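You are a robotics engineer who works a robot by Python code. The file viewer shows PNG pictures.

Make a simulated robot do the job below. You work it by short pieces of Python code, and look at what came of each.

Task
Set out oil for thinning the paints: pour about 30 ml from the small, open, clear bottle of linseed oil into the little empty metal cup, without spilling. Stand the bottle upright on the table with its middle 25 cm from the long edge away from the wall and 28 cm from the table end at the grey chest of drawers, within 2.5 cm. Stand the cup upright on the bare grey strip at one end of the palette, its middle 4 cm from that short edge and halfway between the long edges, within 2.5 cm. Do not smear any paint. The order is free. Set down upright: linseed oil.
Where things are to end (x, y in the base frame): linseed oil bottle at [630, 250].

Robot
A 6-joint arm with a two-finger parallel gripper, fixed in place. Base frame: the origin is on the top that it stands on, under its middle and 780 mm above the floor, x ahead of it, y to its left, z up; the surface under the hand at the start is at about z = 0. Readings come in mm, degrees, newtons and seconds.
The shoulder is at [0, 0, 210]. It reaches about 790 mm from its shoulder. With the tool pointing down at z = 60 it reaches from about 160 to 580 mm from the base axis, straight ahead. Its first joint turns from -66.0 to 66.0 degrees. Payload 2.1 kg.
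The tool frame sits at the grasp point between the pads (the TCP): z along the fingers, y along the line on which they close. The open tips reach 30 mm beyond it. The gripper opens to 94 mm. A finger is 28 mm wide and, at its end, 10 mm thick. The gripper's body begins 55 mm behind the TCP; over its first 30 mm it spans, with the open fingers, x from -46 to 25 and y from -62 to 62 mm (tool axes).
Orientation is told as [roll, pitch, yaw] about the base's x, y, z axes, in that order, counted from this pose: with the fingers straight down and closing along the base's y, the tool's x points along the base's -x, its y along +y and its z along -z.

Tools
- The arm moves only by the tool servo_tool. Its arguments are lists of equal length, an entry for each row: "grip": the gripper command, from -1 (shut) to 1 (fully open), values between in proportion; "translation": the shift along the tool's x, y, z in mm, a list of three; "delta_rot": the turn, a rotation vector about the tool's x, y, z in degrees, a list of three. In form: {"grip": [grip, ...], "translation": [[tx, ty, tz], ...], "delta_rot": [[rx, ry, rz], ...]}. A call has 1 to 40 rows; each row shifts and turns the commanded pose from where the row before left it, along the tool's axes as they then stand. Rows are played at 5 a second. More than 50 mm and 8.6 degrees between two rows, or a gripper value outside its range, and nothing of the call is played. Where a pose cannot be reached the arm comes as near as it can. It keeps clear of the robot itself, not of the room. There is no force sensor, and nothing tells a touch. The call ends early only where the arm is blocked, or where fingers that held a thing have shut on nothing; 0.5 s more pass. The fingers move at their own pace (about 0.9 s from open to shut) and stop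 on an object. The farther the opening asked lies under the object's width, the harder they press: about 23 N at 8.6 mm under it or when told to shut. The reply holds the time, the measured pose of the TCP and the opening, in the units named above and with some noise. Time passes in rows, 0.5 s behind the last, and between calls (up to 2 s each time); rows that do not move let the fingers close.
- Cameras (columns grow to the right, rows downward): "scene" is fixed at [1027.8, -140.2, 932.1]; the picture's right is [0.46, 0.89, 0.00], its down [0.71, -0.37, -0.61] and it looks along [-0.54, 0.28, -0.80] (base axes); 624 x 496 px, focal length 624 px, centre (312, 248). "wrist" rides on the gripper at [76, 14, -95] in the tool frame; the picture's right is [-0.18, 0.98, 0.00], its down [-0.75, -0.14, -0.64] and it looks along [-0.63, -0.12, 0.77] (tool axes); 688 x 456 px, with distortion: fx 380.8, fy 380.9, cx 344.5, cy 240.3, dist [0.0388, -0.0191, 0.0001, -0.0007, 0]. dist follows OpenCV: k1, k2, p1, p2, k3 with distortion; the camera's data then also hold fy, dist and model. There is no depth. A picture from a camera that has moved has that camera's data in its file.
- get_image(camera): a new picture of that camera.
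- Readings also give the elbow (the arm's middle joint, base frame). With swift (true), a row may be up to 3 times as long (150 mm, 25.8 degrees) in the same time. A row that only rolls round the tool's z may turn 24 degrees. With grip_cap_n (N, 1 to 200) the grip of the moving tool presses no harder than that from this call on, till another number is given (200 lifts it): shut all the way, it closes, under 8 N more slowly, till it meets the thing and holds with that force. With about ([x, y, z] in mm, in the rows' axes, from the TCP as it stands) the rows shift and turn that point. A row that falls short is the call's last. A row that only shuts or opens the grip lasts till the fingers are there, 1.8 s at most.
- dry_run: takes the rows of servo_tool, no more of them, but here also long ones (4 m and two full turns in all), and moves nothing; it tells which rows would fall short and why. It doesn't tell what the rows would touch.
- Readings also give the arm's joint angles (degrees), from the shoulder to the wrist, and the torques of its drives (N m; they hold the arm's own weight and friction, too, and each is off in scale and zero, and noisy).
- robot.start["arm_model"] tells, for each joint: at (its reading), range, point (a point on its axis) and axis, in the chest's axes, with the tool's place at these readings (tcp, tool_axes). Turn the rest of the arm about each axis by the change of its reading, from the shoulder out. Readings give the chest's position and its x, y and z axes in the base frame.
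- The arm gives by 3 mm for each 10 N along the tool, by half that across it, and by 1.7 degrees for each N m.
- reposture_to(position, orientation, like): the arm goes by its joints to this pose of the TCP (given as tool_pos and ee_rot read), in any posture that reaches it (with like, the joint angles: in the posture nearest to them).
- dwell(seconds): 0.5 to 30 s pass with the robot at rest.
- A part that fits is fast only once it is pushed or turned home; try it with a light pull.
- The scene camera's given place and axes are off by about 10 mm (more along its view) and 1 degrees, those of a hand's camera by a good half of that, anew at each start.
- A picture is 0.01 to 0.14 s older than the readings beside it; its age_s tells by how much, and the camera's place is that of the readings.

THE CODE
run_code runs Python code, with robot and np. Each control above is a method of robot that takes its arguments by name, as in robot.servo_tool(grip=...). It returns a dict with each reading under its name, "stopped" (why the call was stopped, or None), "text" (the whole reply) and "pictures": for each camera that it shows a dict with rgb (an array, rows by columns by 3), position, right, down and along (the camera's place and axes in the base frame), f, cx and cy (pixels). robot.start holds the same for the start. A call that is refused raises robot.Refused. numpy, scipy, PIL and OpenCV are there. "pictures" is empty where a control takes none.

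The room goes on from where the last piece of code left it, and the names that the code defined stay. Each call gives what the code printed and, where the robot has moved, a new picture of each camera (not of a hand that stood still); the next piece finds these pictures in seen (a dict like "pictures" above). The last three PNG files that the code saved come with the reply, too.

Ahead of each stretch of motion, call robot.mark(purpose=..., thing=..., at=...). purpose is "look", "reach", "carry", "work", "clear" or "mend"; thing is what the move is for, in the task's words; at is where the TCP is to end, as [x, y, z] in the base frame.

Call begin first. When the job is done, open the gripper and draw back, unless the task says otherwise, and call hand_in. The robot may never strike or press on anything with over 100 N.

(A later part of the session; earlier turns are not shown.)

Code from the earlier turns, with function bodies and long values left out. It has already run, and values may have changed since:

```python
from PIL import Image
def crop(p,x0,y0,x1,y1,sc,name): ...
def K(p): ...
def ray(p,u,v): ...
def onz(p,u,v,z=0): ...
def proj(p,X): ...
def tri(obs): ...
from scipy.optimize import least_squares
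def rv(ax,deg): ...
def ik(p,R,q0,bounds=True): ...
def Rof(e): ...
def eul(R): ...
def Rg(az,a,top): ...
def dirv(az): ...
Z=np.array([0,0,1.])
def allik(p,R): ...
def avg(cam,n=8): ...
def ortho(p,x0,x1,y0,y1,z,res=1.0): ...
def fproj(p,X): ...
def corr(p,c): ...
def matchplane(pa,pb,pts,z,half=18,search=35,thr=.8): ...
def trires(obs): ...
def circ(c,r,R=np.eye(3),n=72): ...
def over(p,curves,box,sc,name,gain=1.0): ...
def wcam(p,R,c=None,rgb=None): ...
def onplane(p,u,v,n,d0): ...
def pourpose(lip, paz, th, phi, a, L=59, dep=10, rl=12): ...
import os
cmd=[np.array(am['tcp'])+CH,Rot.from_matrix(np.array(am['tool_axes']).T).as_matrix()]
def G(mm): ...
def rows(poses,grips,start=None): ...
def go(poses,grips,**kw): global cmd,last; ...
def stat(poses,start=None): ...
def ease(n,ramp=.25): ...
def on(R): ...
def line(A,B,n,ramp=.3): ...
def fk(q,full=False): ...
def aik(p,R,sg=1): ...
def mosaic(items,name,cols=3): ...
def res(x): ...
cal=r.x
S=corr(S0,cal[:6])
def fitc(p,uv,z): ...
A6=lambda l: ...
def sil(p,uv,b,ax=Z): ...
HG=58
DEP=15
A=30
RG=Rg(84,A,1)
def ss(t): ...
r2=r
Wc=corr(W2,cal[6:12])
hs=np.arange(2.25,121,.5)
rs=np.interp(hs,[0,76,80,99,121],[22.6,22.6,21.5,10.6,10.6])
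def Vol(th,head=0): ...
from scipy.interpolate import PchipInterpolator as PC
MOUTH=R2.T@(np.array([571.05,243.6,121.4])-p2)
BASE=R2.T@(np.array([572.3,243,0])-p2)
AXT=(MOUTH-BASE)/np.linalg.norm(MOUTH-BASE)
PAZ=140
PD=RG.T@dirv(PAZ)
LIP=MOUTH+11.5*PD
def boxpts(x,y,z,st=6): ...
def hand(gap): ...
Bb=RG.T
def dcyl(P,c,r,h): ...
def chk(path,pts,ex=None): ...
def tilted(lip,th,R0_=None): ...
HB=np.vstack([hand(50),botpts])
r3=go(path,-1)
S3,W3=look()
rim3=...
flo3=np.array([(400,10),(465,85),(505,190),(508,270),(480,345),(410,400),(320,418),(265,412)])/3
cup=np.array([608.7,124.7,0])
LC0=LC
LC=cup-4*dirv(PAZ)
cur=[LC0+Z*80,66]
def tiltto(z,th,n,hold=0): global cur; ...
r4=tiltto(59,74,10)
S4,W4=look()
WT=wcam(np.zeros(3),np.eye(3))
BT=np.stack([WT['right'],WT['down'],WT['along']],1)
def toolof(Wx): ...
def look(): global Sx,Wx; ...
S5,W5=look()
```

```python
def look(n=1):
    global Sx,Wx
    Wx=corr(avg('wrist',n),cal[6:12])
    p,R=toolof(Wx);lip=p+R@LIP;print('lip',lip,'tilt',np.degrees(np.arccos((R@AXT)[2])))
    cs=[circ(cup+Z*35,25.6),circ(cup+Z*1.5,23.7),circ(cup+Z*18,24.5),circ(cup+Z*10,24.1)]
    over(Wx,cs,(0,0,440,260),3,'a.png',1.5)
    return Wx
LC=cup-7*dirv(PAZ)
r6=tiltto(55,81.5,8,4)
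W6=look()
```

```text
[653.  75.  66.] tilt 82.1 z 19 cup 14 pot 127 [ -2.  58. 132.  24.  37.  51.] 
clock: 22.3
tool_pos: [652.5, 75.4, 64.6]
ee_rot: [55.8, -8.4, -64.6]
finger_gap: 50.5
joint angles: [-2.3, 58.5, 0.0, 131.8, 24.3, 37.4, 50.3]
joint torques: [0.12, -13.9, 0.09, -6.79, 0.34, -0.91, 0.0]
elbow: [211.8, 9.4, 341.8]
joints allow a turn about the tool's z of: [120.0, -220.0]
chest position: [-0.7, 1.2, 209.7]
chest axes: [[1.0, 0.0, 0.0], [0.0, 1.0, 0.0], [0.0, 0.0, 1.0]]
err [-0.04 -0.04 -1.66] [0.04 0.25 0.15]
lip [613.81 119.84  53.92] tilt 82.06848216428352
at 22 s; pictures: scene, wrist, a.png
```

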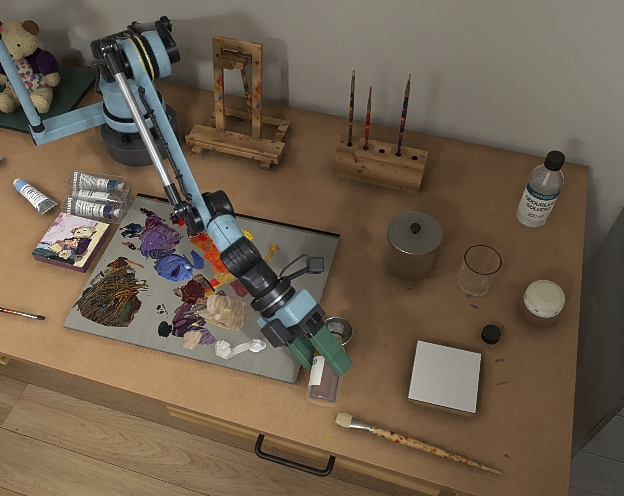

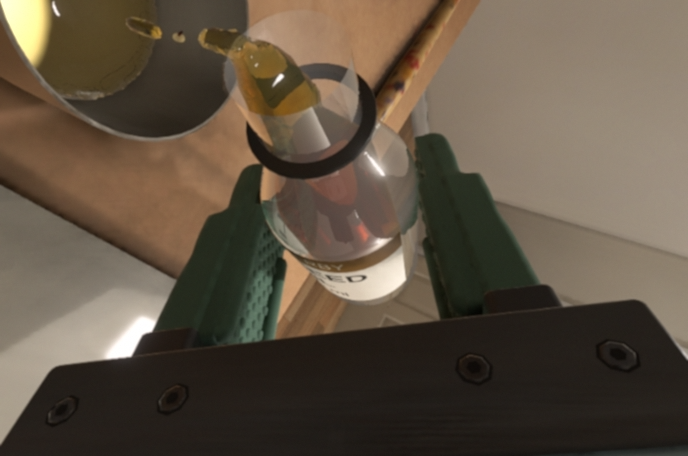

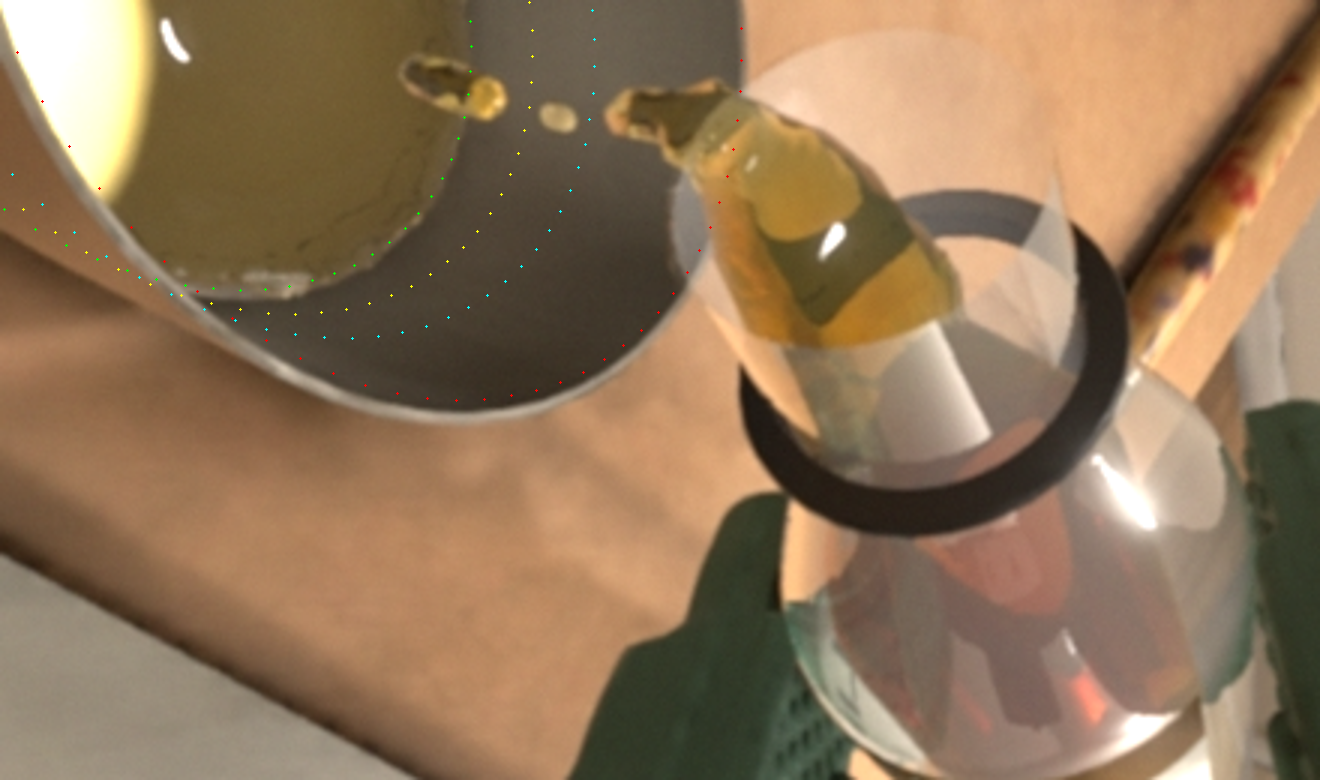

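```python
r7=tiltto(55,83,6,6)
W7=look()
```

```text
[652.  76.  68.] tilt 83.6 z 20 cup 14 pot 125 [ -3.  58. 132.  23.  36.  50.] 
clock: 26.8
tool_pos: [654.2, 75.2, 67.4]
ee_rot: [56.7, -9.5, -64.7]
finger_gap: 50.5
joint angles: [-2.4, 58.4, 0.0, 132.2, 24.0, 36.4, 49.7]
joint torques: [0.14, -14.01, 0.09, -6.75, 0.32, -0.9, 0.0]
elbow: [211.8, 9.4, 341.8]
joints allow a turn about the tool's z of: [120.0, -220.0]
chest position: [-0.7, 1.2, 209.7]
chest axes: [[1.0, 0.0, 0.0], [0.0, 1.0, 0.0], [0.0, 0.0, 1.0]]
err [ 1.91 -0.44 -0.38] [0.39 0.12 0.19]
lip [614.42 120.26  54.61] tilt 83.40143283712388
at 27 s; pictures: scene, wrist, a.png
```

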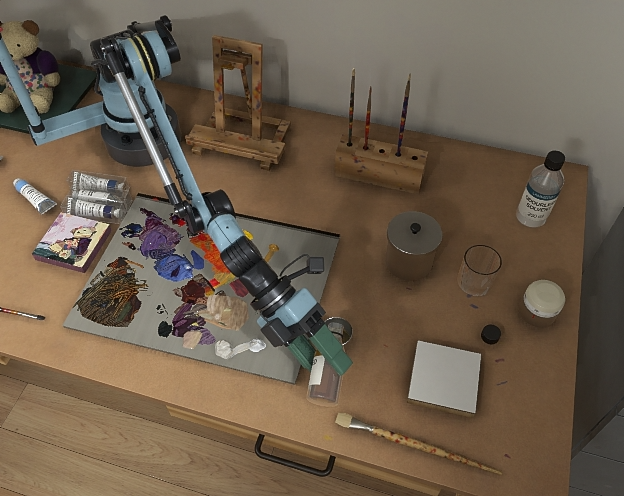

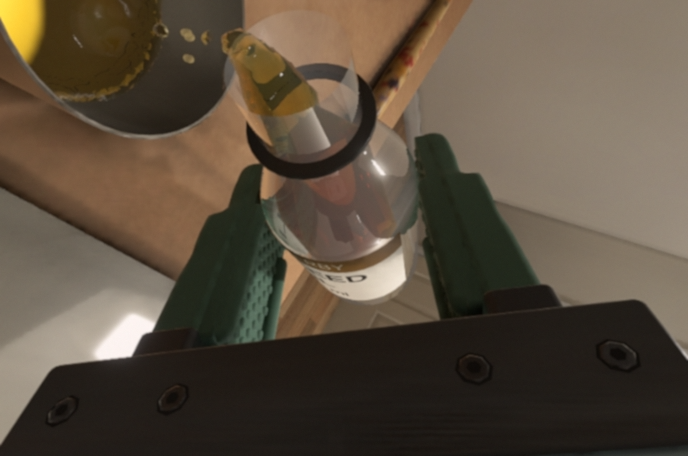

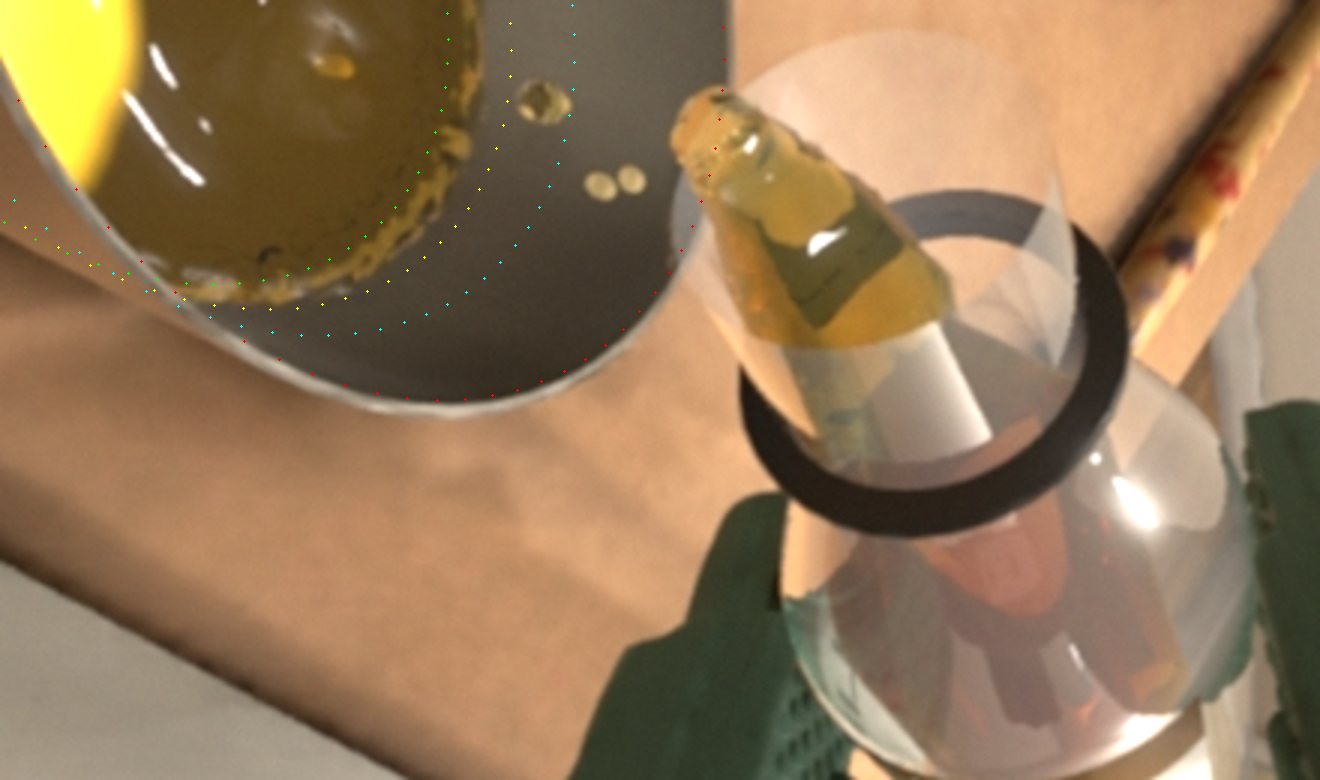

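```python
def surfcurve(p,R,head):
    lip=p+R@(MOUTH+10.6*PD);z=lip[2]+head;out=[]
    for h in np.arange(3,121,2.):
        c=circ(p+R@(BASE+AXT*h),np.interp(h,hs,rs),R@Bb,720);d=c[:,2]-z
        out+=[c[i] for i in np.where(d[1:]*d[:-1]<0)[0]]
    return np.array(out)
ims=[]
for Wk in (W4,W5,W6,W7):
    p,R=toolof(Wk);th=np.degrees(np.arccos((R@AXT)[2]));hh=np.linspace(-15,15,61);vv=[Vol(th,h) for h in hh]
    over(Wk,[surfcurve(p,R,np.interp(v,vv,hh)) for v in (95,80,65)],(290,90,430,270),4,'t.png',1.5);ims.append(np.array(Image.open('t.png')))
os.remove('t.png');Image.fromarray(np.vstack([np.hstack(ims[:2]),np.hstack(ims[2:])])).save('a.png')
```

```text
at 27 s; pictures: a.png
```

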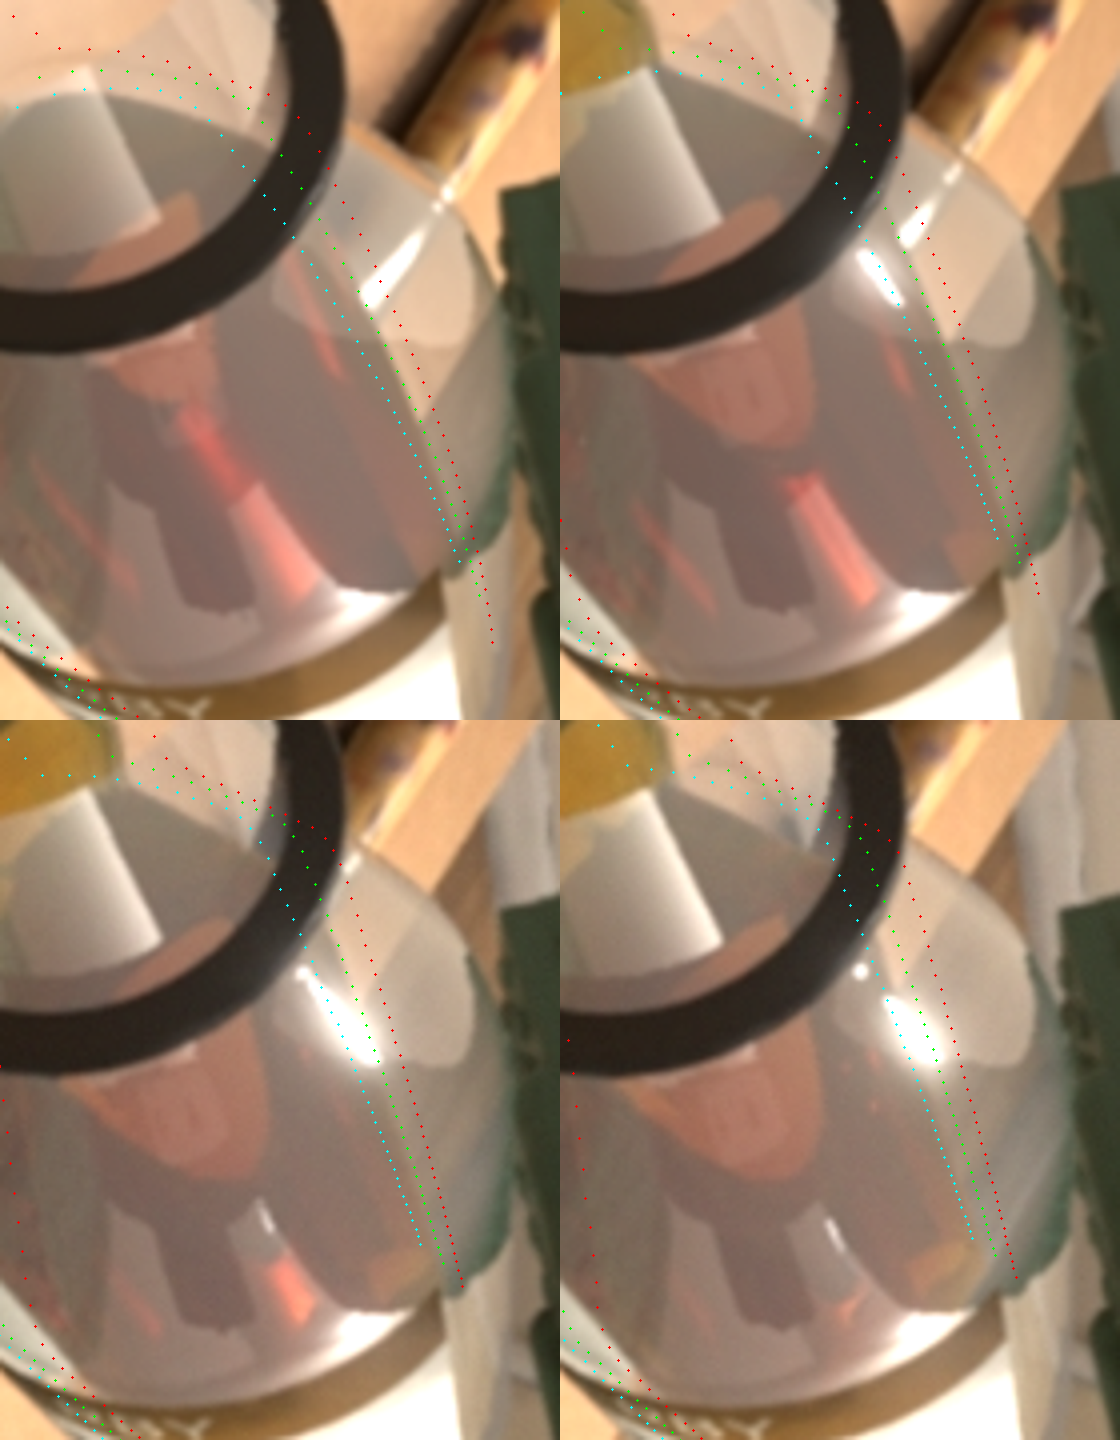

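```python
r8=tiltto(54,85.5,8,8)
W8=look()
```

```text
[652.  76.  69.] tilt 86.1 z 22 cup 14 pot 122 [ -3.  58. 133.  22.  34.  50.] 
clock: 32.1
tool_pos: [651.2, 76.7, 69.7]
ee_rot: [57.4, -12.2, -64.9]
finger_gap: 50.1
joint angles: [-3.0, 57.9, 0.0, 133.3, 22.0, 34.6, 49.5]
joint torques: [0.09, -13.83, 0.09, -6.65, 0.28, -0.92, 0.0]
elbow: [211.5, 10.5, 344.2]
joints allow a turn about the tool's z of: [120.0, -220.0]
chest position: [-0.7, 1.2, 209.7]
chest axes: [[1.0, 0.0, 0.0], [0.0, 1.0, 0.0], [0.0, 0.0, 1.0]]
err [-0.63  0.66  0.41] [-0.16  0.27  0.12]
lip [614.12 121.54  52.57] tilt 86.01893737610096
at 32 s; pictures: scene, wrist, a.png
```

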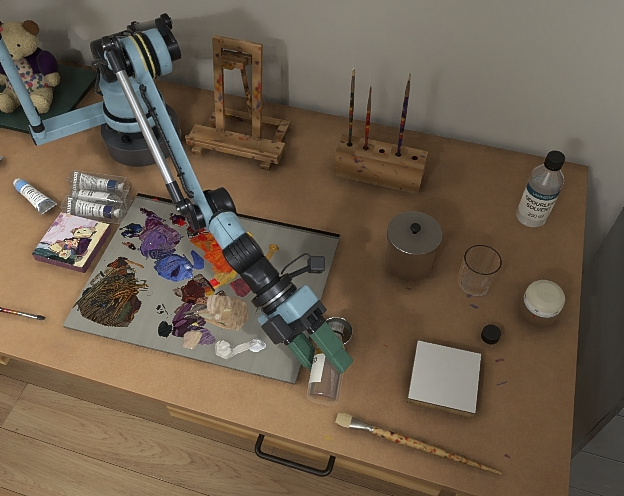

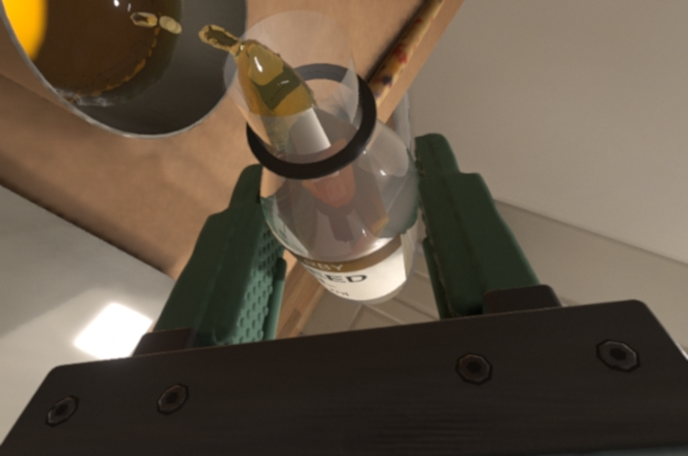

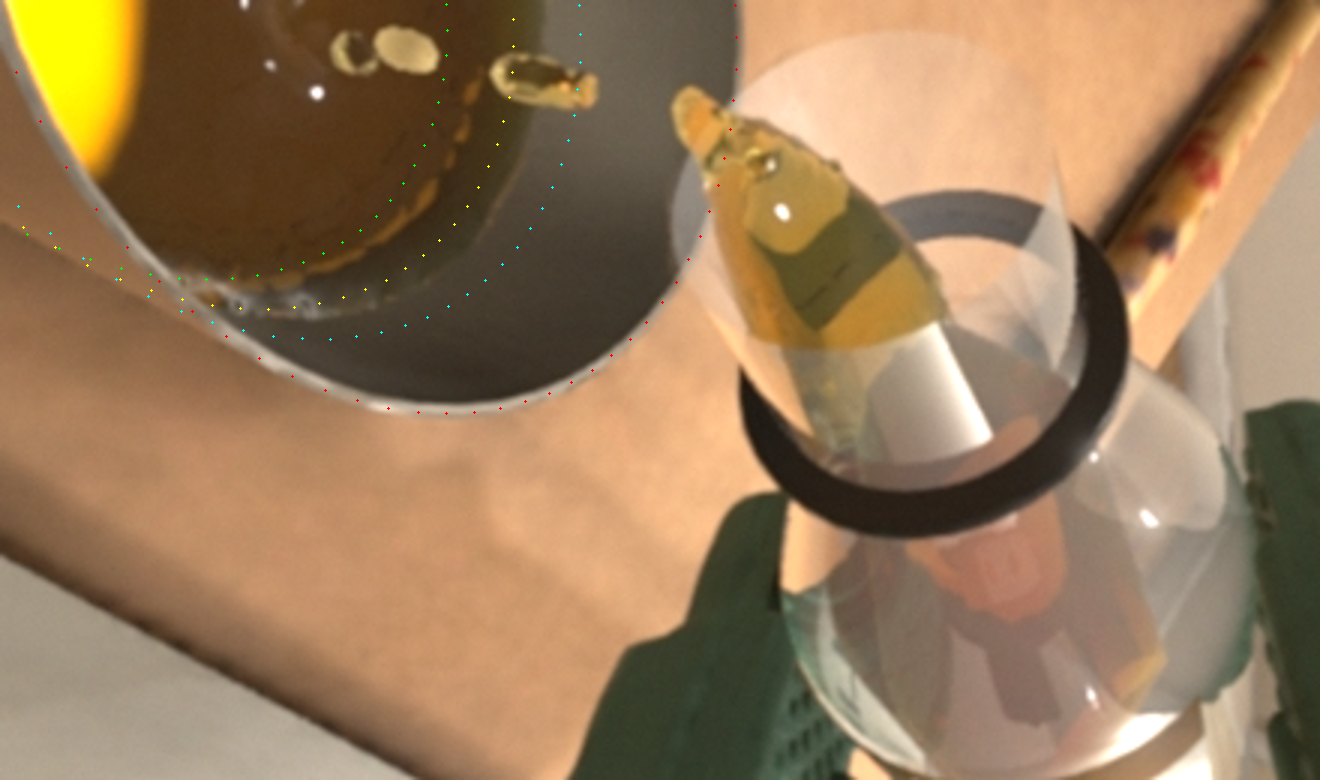

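```python
ims=[]
for Wk in (W5,W8):
    p,R=toolof(Wk);th=np.degrees(np.arccos((R@AXT)[2]));hh=np.linspace(-15,15,61);vv=[Vol(th,h) for h in hh]
    over(Wk,[surfcurve(p,R,np.interp(v,vv,hh))[::3] for v in (80,65,50)],(290,90,430,270),5,'t.png',1.5);ims.append(np.array(Image.open('t.png')))
os.remove('t.png');Image.fromarray(np.hstack(ims)).save('a.png')
def level(Wk,rim,edge):
    c,e=fitc(Wk,np.array(rim)/3,35);
    P=np.array([onz(Wk,*u,35)[:2] for u in np.array(rim)/3]);c2=least_squares(lambda c:np.linalg.norm(P-c,axis=1)-25.6,c[:2]).x
    out=[]
    for dr in (0,-.7):
        zs=[]
        for u in np.array(edge)/3:
            zz=np.linspace(-3,30,331);d=np.array([np.linalg.norm(onz(Wk,*u,z)[:2]-c2)-(23.7+(z-1.5)*1.4/33.5+dr) for z in zz]);zs.append(zz[np.argmax(d<0)])
        out.append(zs)
    print(c,e,c2,np.array(out))
level(W8,[(5,40),(70,170),(170,280),(300,375),(440,412),(580,375),(680,270),(738,100),(742,20)],[(545,10),(538,115),(510,190),(460,260),(400,298)])
level(W7,[(5,65),(70,185),(170,290),(300,378),(440,412),(580,370),(675,270),(733,20)],[(483,20),(480,100),(462,175),(420,240),(370,278)])
print({k:(v.get('age_s')) for k,v in seen.items()})
S8=corr(seen['scene'],cal[:6]);ims=[]
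for Sk,Wk in ((S5,W5),(S8,W8)):
    p,R=toolof(Wk);th=np.degrees(np.arccos((R@AXT)[2]));vv=[Vol(th,h) for h in hh]
    over(Sk,[],(295,305,365,410),9,'t.png',1.6);ims.append(np.array(Image.open('t.png')))
os.remove('t.png');Image.fromarray(np.hstack(ims)).save('b.png')
```

```text
[608.81 125.35  25.89] 0.18 [608.89 124.99] [[13.7 13.8 13.6 14.  14. ]
 [14.5 14.6 14.5 15.1 15.4]]
[609.15 124.61  26.01] 0.26 [609.21 124.09] [[5.9 5.7 6.1 6.3 6.4]
 [6.8 6.6 7.1 7.5 7.9]]
{'scene': 0.079, 'wrist': 0.016}
at 32 s; pictures: a.png, b.png
```

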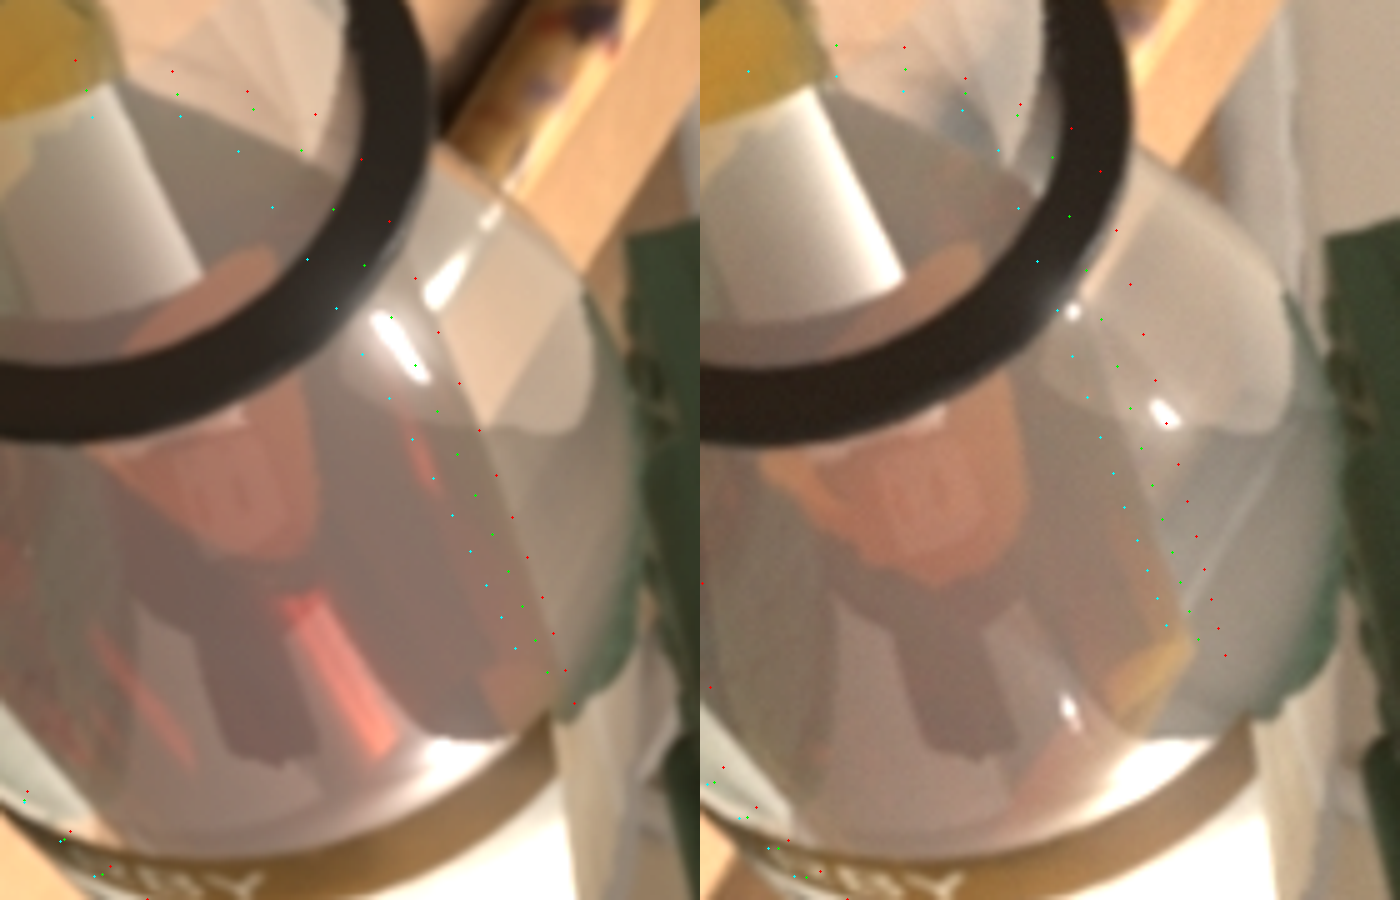

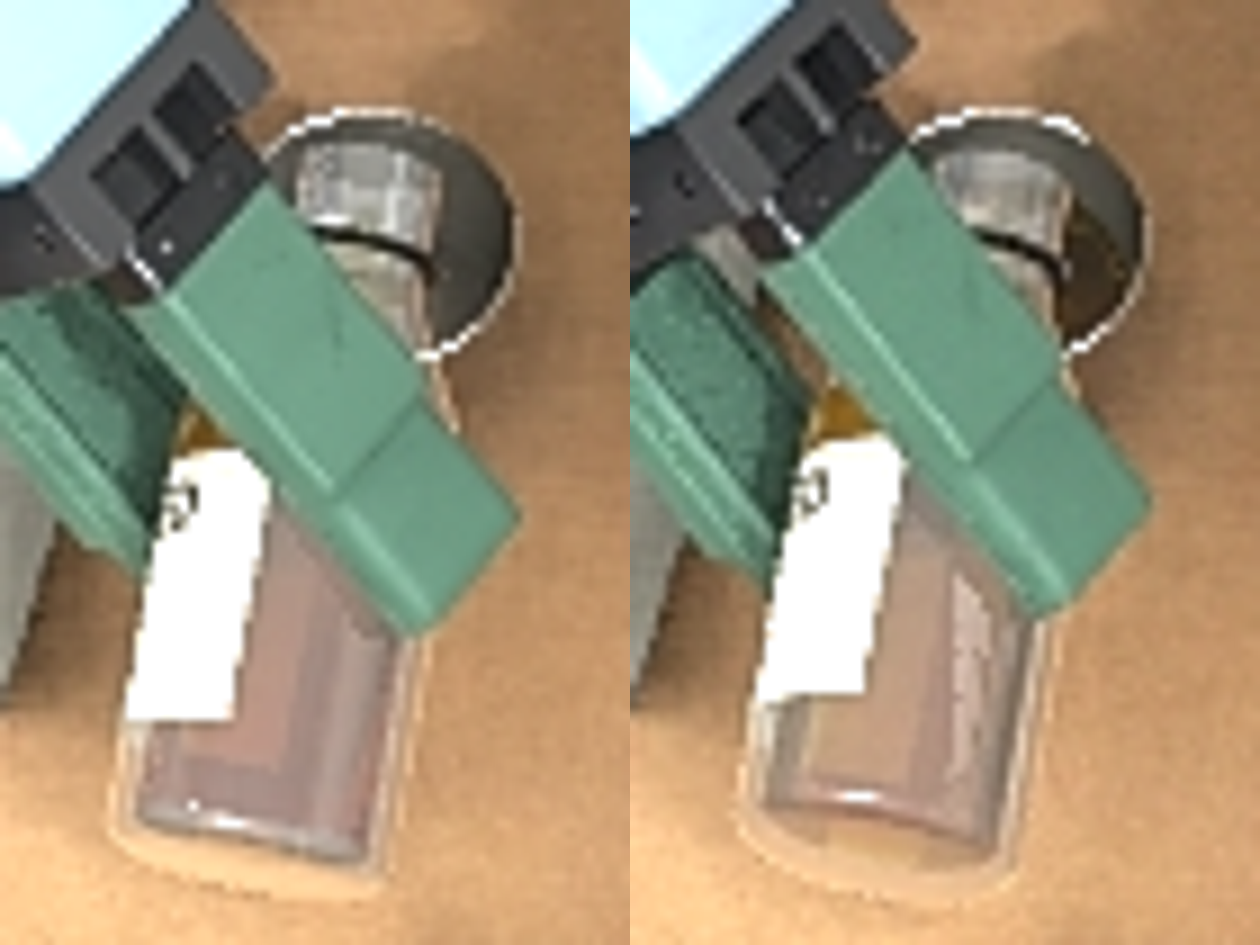

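```python
W9=look()
```

```text
lip [614.12 121.55  52.58] tilt 86.02426617810177
at 34 s; pictures: a.png
```

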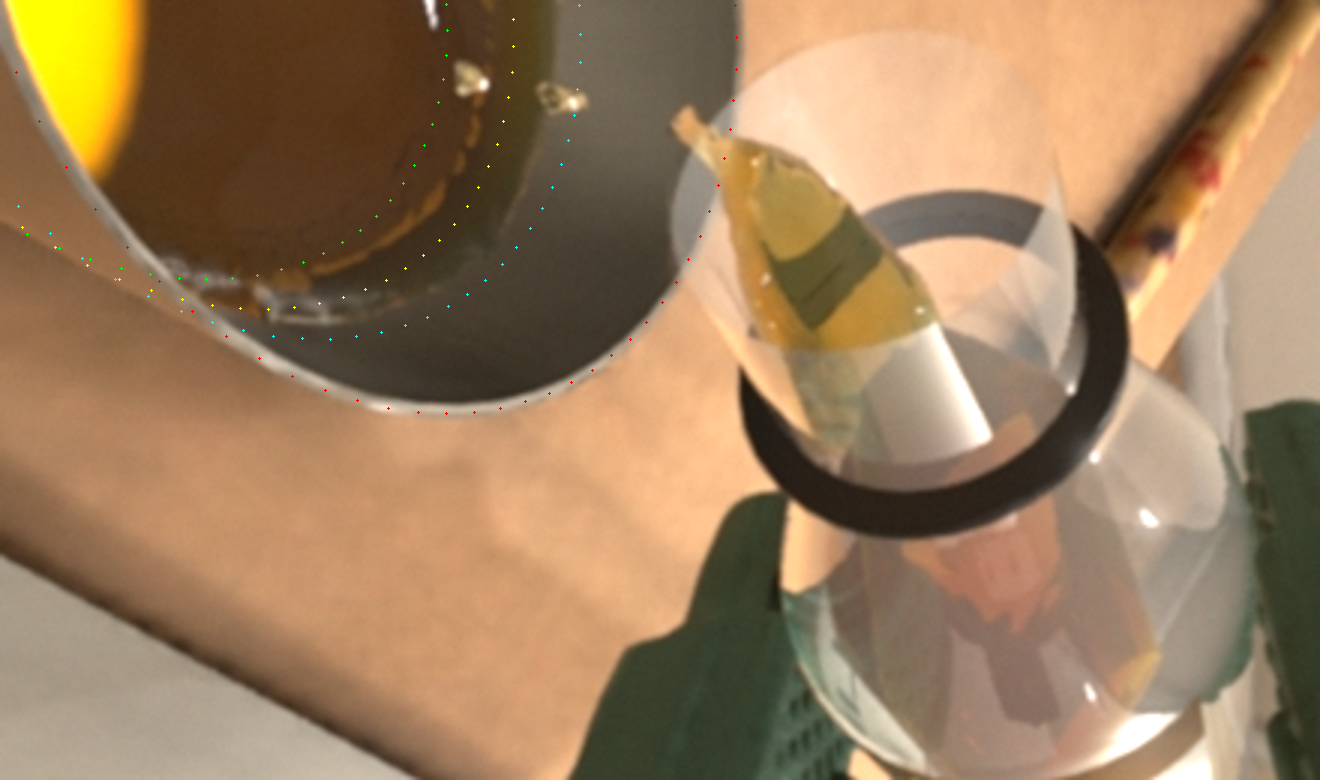

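```python
r10=tiltto(54,86.3,4,2)
W10=look()
```

```text
[652.  76.  70.] tilt 86.9 z 23 cup 14 pot 121 [ -3.  58. 134.  22.  34.  50.] 
clock: 37.5
tool_pos: [651.4, 76.8, 69.5]
ee_rot: [58.1, -13.0, -65.0]
finger_gap: 50.1
joint angles: [-3.1, 57.7, 0.0, 133.6, 21.7, 33.8, 49.2]
joint torques: [0.18, -13.66, 0.04, -6.65, 0.31, -0.9, 0.0]
elbow: [211.4, 11.7, 342.2]
joints allow a turn about the tool's z of: [120.0, -220.0]
chest position: [-0.7, 1.2, 209.7]
chest axes: [[1.0, 0.0, 0.0], [0.0, 1.0, 0.0], [0.0, 0.0, 1.0]]
err [-0.26  0.62 -0.59] [-0.09 -0.07  0.17]
lip [613.02 120.63  53.38] tilt 87.0639816886502
at 38 s; pictures: scene, wrist, a.png
```

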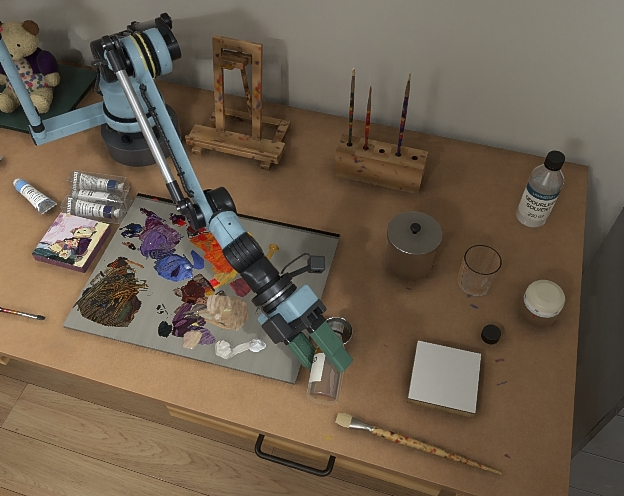

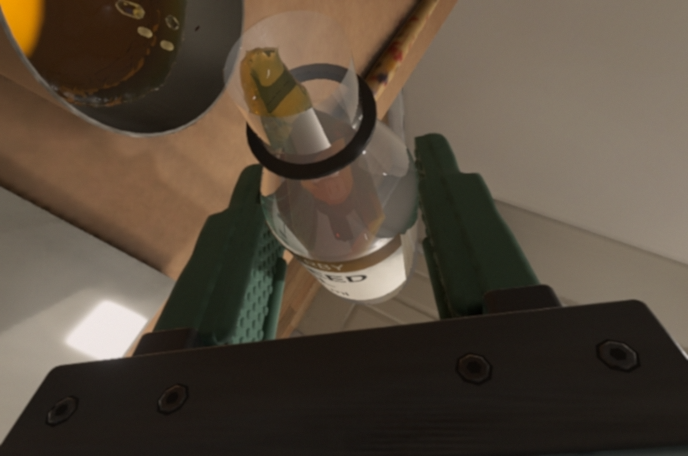

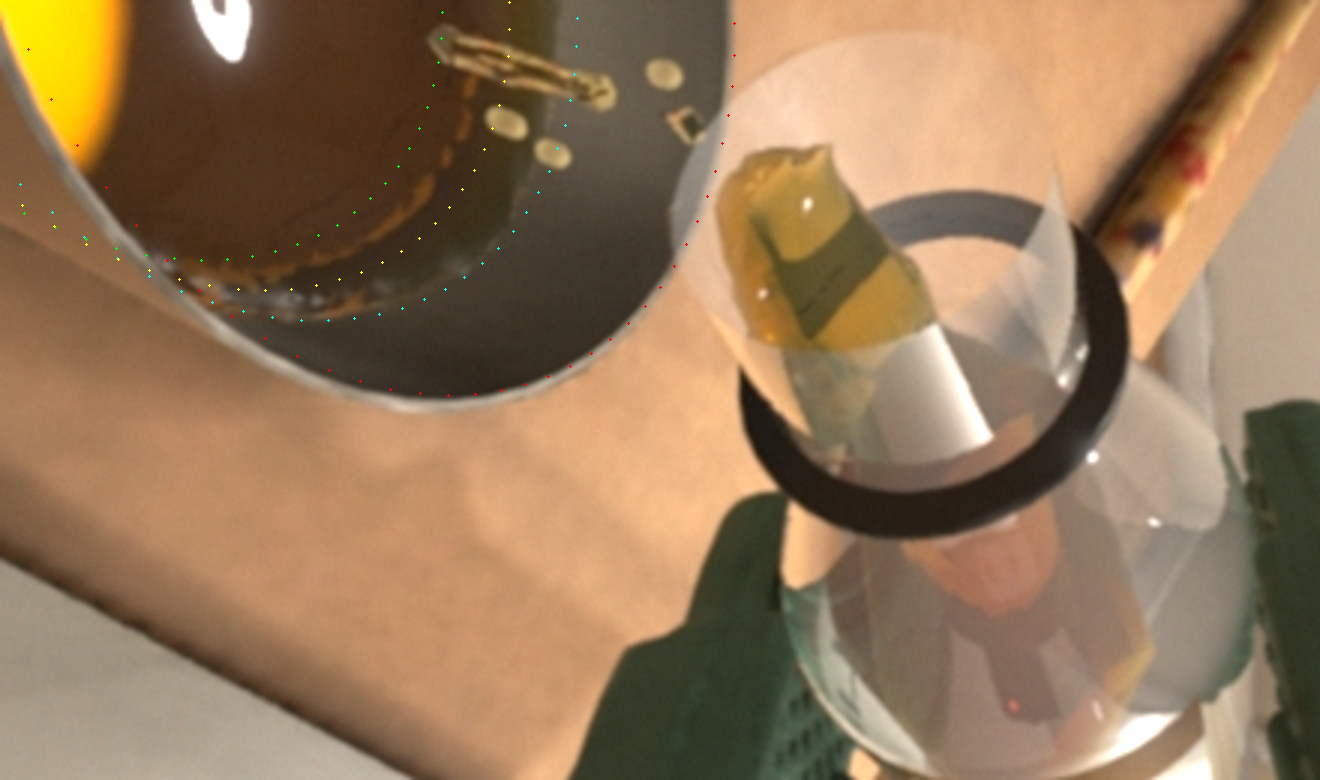

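```python
l=cup-5*dirv(PAZ)+Z*70;th=70
path=[tuple(cmd)]*3+[tilted(cur[0]+(l-cur[0])*t*t,cur[1]+(th-cur[1])*t) for t in ease(10,.3)];chk(path[3:],HB)
r11=go(path,-1);cur=[l,th]
W11=look(4)
```

```text
[652.  76.  70.] tilt 86.6 z 22 cup 14 pot 121 [ -3.  58. 134.  22.  34.  50.] 
[652.  76.  69.] tilt 85.4 z 21 cup 14 pot 123 [ -3.  58. 133.  22.  35.  50.] 
[652.  76.  67.] tilt 83.5 z 20 cup 14 pot 125 [ -3.  58. 132.  23.  36.  50.] 
[652.  75.  66.] tilt 81.1 z 19 cup 14 pot 128 [ -2.  58. 131.  24.  38.  51.] 
[653.  75.  66.] tilt 78.8 z 19 cup 14 pot 132 [ -2.  59. 130.  25.  40.  52.] 
[653.  75.  66.] tilt 76.5 z 19 cup 15 pot 135 [ -2.  59. 129.  26.  41.  52.] 
[652.  76.  67.] tilt 74.1 z 18 cup 15 pot 138 [ -1.  59. 128.  27.  43.  53.] 
[652.  76.  68.] tilt 72.2 z 17 cup 16 pot 140 [ -1.  59. 127.  28.  45.  54.] 
[652.  76.  69.] tilt 71.0 z 17 cup 16 pot 142 [ -1.  59. 126.  29.  45.  54.] 
[652.  76.  69.] tilt 70.6 z 17 cup 17 pot 142 [ -1.  59. 126.  29.  46.  54.] 
clock: 42.6
tool_pos: [651.6, 76.3, 68.6]
ee_rot: [51.4, 1.9, -64.4]
finger_gap: 50.1
joint angles: [-0.6, 59.0, 0.0, 126.2, 29.4, 45.7, 53.6]
joint torques: [-0.17, -14.03, 0.08, -6.75, 0.39, -0.81, 0.03]
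elbow: [213.2, 0.2, 340.3]
joints allow a turn about the tool's z of: [110.0, -220.0]
chest position: [-0.7, 1.2, 209.7]
chest axes: [[1.0, 0.0, 0.0], [0.0, 1.0, 0.0], [0.0, 0.0, 1.0]]
err [-0.23  0.27 -0.82] [ 0.06 -0.18  0.1 ]
lip [611.75 122.03  68.72] tilt 70.7774933399066
at 43 s; pictures: scene, wrist, a.png
```

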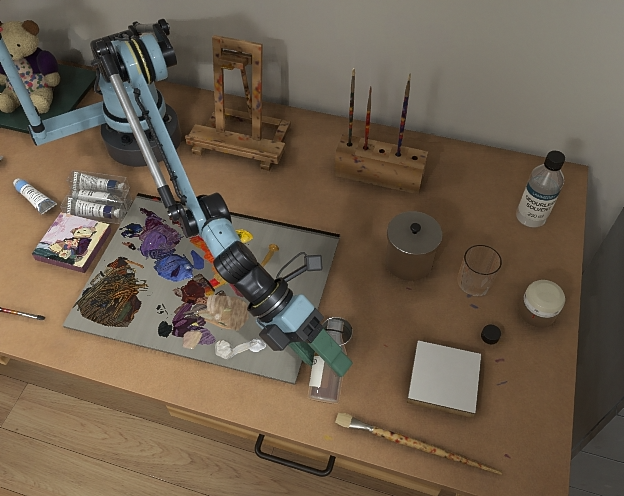

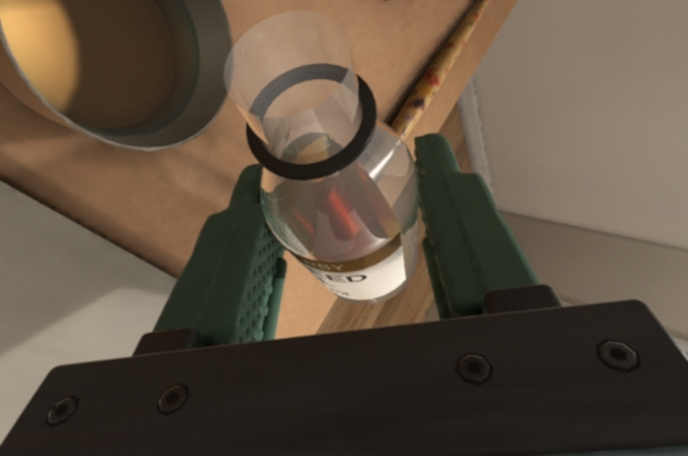

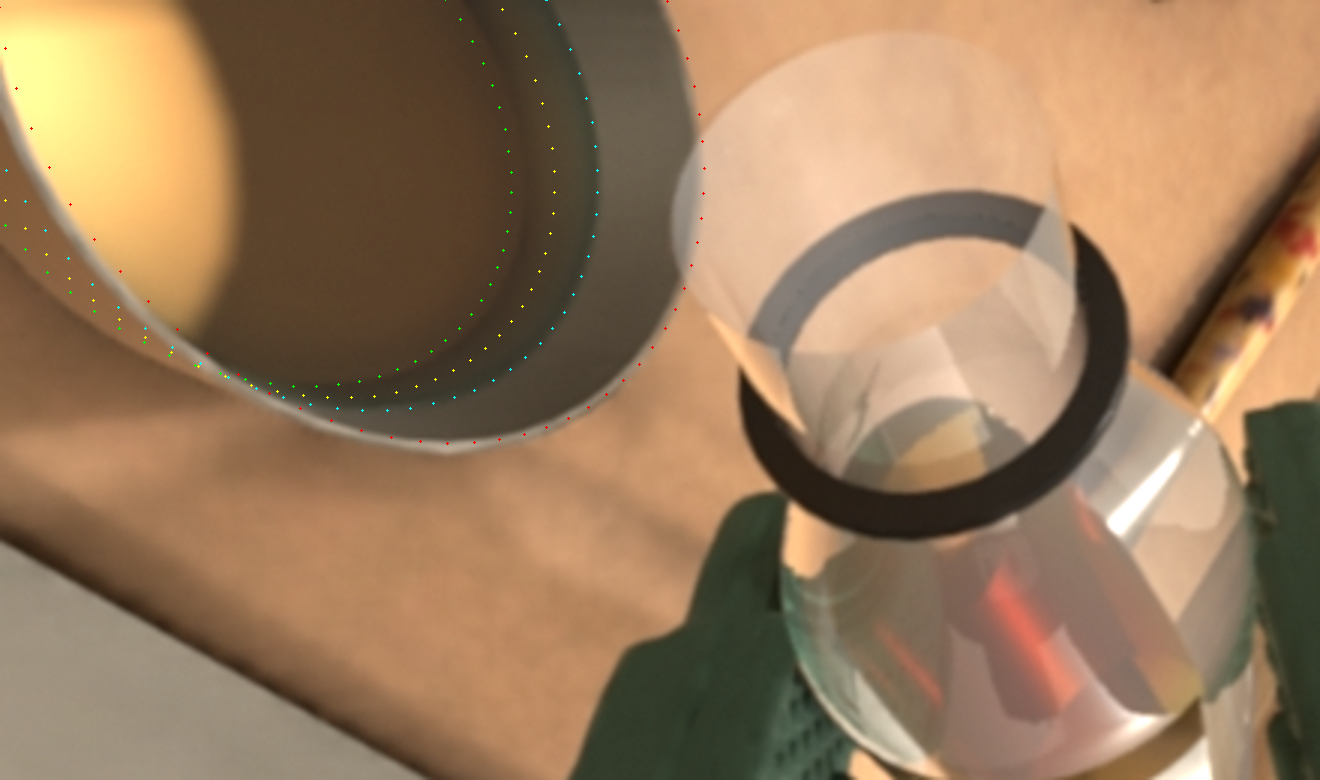

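```python
level(W11,[(3,95),(60,215),(160,335),(300,415),(445,448),(580,410),(665,325),(697,140),(665,5)],[(548,0),(583,90),(600,190),(578,285),(520,365),(430,406)])
for n,(u,v) in dict(tabcorner=(588,166),tabend=(569,490),nearedge0=(0,352),nearedge1=(440,487)).items(): X=onz(S,u,v);print(n,X,(X[0]-X[1])*.7071,(X[0]+X[1])*.7071)
goal=np.array([630,250,0.]);RP=Rg(60,A,1);pp=goal+Z*(HG-.2)-DEP*RP[:,2]
kt=[0,.16,.36,.62,.84,1]
kp=np.array([[*cmd[0],70,0],[646,90,104,55,0],[630,128,126,32,-5],[622,200,120,6,-18],[pp[0],pp[1],92,0,-24],[*pp,0,-24]])
f=PC(kt,kp);path=[(v[:3],rv(Z,v[4])@rv(np.cross(Z,dirv(PAZ)),v[3])@RG) for v in f(ease(26,.28))]
chk(path,HB);stat(path);print(robot.dry_run(**rows(path,-1))['text'])
```

```text
[607.98 124.56  25.8 ] 0.14 [608.03 124.34] [[19.6 19.1 19.6 19.  19.1 18.3]
 [20.7 20.2 20.7 20.3 20.9 21.4]]
tabcorner [501.92 768.73  -0.  ] -188.66340579966962 898.4806512728521
tabend [971.01 301.78   0.  ] 473.21087911657895 899.9946306679059
nearedge0 [ 365.25 -370.62    0.  ] 520.335606962083 -3.7956225681097067
nearedge1 [881.34 142.2    0.  ] 522.646843770197 723.7405300208687
[652.  76.  70.] tilt 70.3 z 18 cup 17 pot 142 [ -1.  59. 126.  29.  46.  54.] 
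[652.  77.  73.] tilt 69.4 z 20 cup 18 pot 144 [ -1.  58. 125.  29.  47.  55.] 
[651.  78.  78.] tilt 67.8 z 23 cup 18 pot 146 [ -0.  58. 124.  30.  48.  55.] 
[650.  80.  84.] tilt 65.5 z 28 cup 17 pot 150 [ -0.  58. 122.  31.  49.  56.] 
[649.  83.  92.] tilt 62.4 z 33 cup 18 pot 155 [ -0.  57. 120.  32.  51.  58.] 
[647.  87.  99.] tilt 58.5 z 38 cup 23 pot 161 [  0.  57. 117.  33.  54.  60.] 
[645.  93. 107.] tilt 53.6 z 42 cup 29 pot 159 [  0.  57. 114.  35.  57.  62.] 
[640. 101. 115.] tilt 47.5 z 47 cup 33 pot 155 [  0.  58. 112.  37.  60.  66.] 
[635. 112. 122.] tilt 41.1 z 51 cup 28 pot 152 [ -0.  58. 110.  39.  63.  71.] 
[631. 123. 126.] tilt 34.9 z 54 cup 20 pot 139 [ -1.  58. 109.  41.  65.  76.] 
[628. 136. 126.] tilt 28.9 z 53 cup 19 pot 125 [ -1.  60. 109.  43.  66.  81.] 
[626. 151. 125.] tilt 22.6 z 53 cup 19 pot 108 [ -2.  61. 109.  45.  67.  87.] 
[624. 167. 124.] tilt 16.4 z 52 cup 23 pot 93 [ -3.  61. 110.  48.  66.  93.] 
[623. 183. 122.] tilt 11.1 z 52 cup 28 pot 79 [ -4.  62. 112.  50.  65.  99.] 
[622. 197. 121.] tilt 7.3 z 52 cup 36 pot 69 [ -5.  62. 113.  52.  64. 103.] 
[622. 209. 117.] tilt 5.0 z 50 cup 46 pot 60 [ -7.  62. 115.  53.  62. 106.] 
[623. 222. 111.] tilt 3.0 z 44 cup 57 pot 51 [ -8.  63. 116.  53.  60. 109.] 
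[623. 232. 103.] tilt 1.6 z 37 cup 57 pot 43 [ -9.  64. 118.  53.  58. 111.] 
[623. 238.  95.] tilt 0.8 z 29 cup 50 pot 38 [-10.  65. 119.  53.  57. 112.] 
[624. 239.  88.] tilt 0.8 z 22 cup 43 pot 37 [-10.  66. 120.  53.  56. 113.] 
[624. 239.  81.] tilt 0.8 z 16 cup 37 pot 36 [-10.  67. 120.  53.  56. 113.] 
[624. 239.  76.] tilt 0.8 z 10 cup 32 pot 36 [-10.  68. 121.  53.  56. 113.] 
[624. 239.  71.] tilt 0.8 z 6 cup 28 pot 36 [-10.  69. 122.  53.  56. 113.] 
[624. 239.  68.] tilt 0.8 z 3 cup 26 pot 36 [-10.  69. 122.  53.  56. 113.] 
[624. 239.  66.] tilt 0.8 z 1 cup 24 pot 36 [-10.  70. 122.  53.  56. 113.] 
[624. 239.  65.] tilt 0.8 z -0 cup 24 pot 36 [-10.  70. 122.  53.  56. 113.] 
26 max 16.39114780229934 6.886703596847346
every row is in reach
at 43 s; pictures: scene, wrist
```

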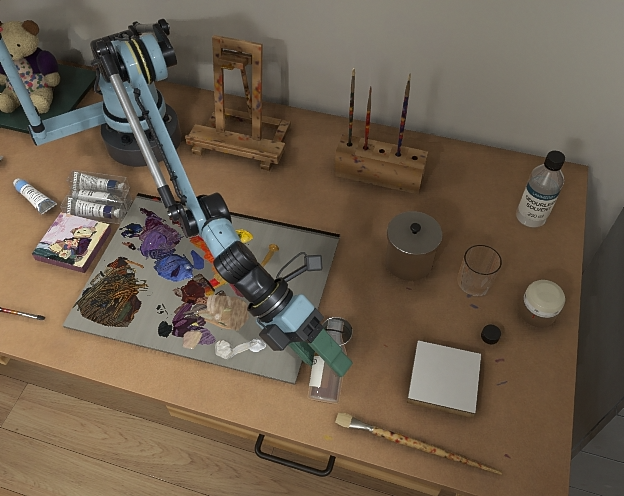

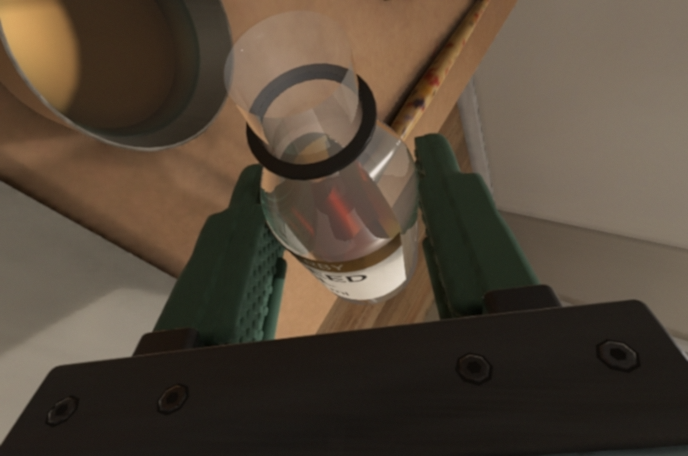

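```python
robot.mark(purpose="carry",thing="linseed oil bottle",at=pp.round().tolist())
r12=go(path,-1)
W12=corr(avg('wrist',4),cal[6:12]);S12=corr(avg('scene',4),cal[:6])
over(W12,[circ(goal,24),circ(goal+Z*105,15.3),circ(goal+Z*121.4,12.2)],(150,0,550,340),3,'a.png',1.3)
over(S12,[circ(goal,24),circ(goal+Z*121.4,12.2),circ(cup+Z*35,25.6)],(290,230,470,390),6,'b.png',1.3)
```

```text
clock: 48.3
tool_pos: [625.0, 239.5, 66.0]
ee_rot: [0.2, 60.0, -120.2]
finger_gap: 50.1
joint angles: [-9.8, 69.6, 0.0, 122.2, 53.0, 56.1, 112.7]
joint torques: [0.12, -13.38, 0.06, -6.26, 0.32, -0.08, 0.0]
elbow: [232.1, 41.4, 299.8]
joints allow a turn about the tool's z of: [60.0, -280.0]
chest position: [-0.7, 1.2, 209.7]
chest axes: [[1.0, 0.0, 0.0001], [0.0, 1.0, 0.0], [-0.0001, 0.0, 1.0]]
err [1.5  0.75 0.7 ] [-0.05 -0.09 -0.37]
at 48 s; pictures: scene, wrist, a.png, b.png
```

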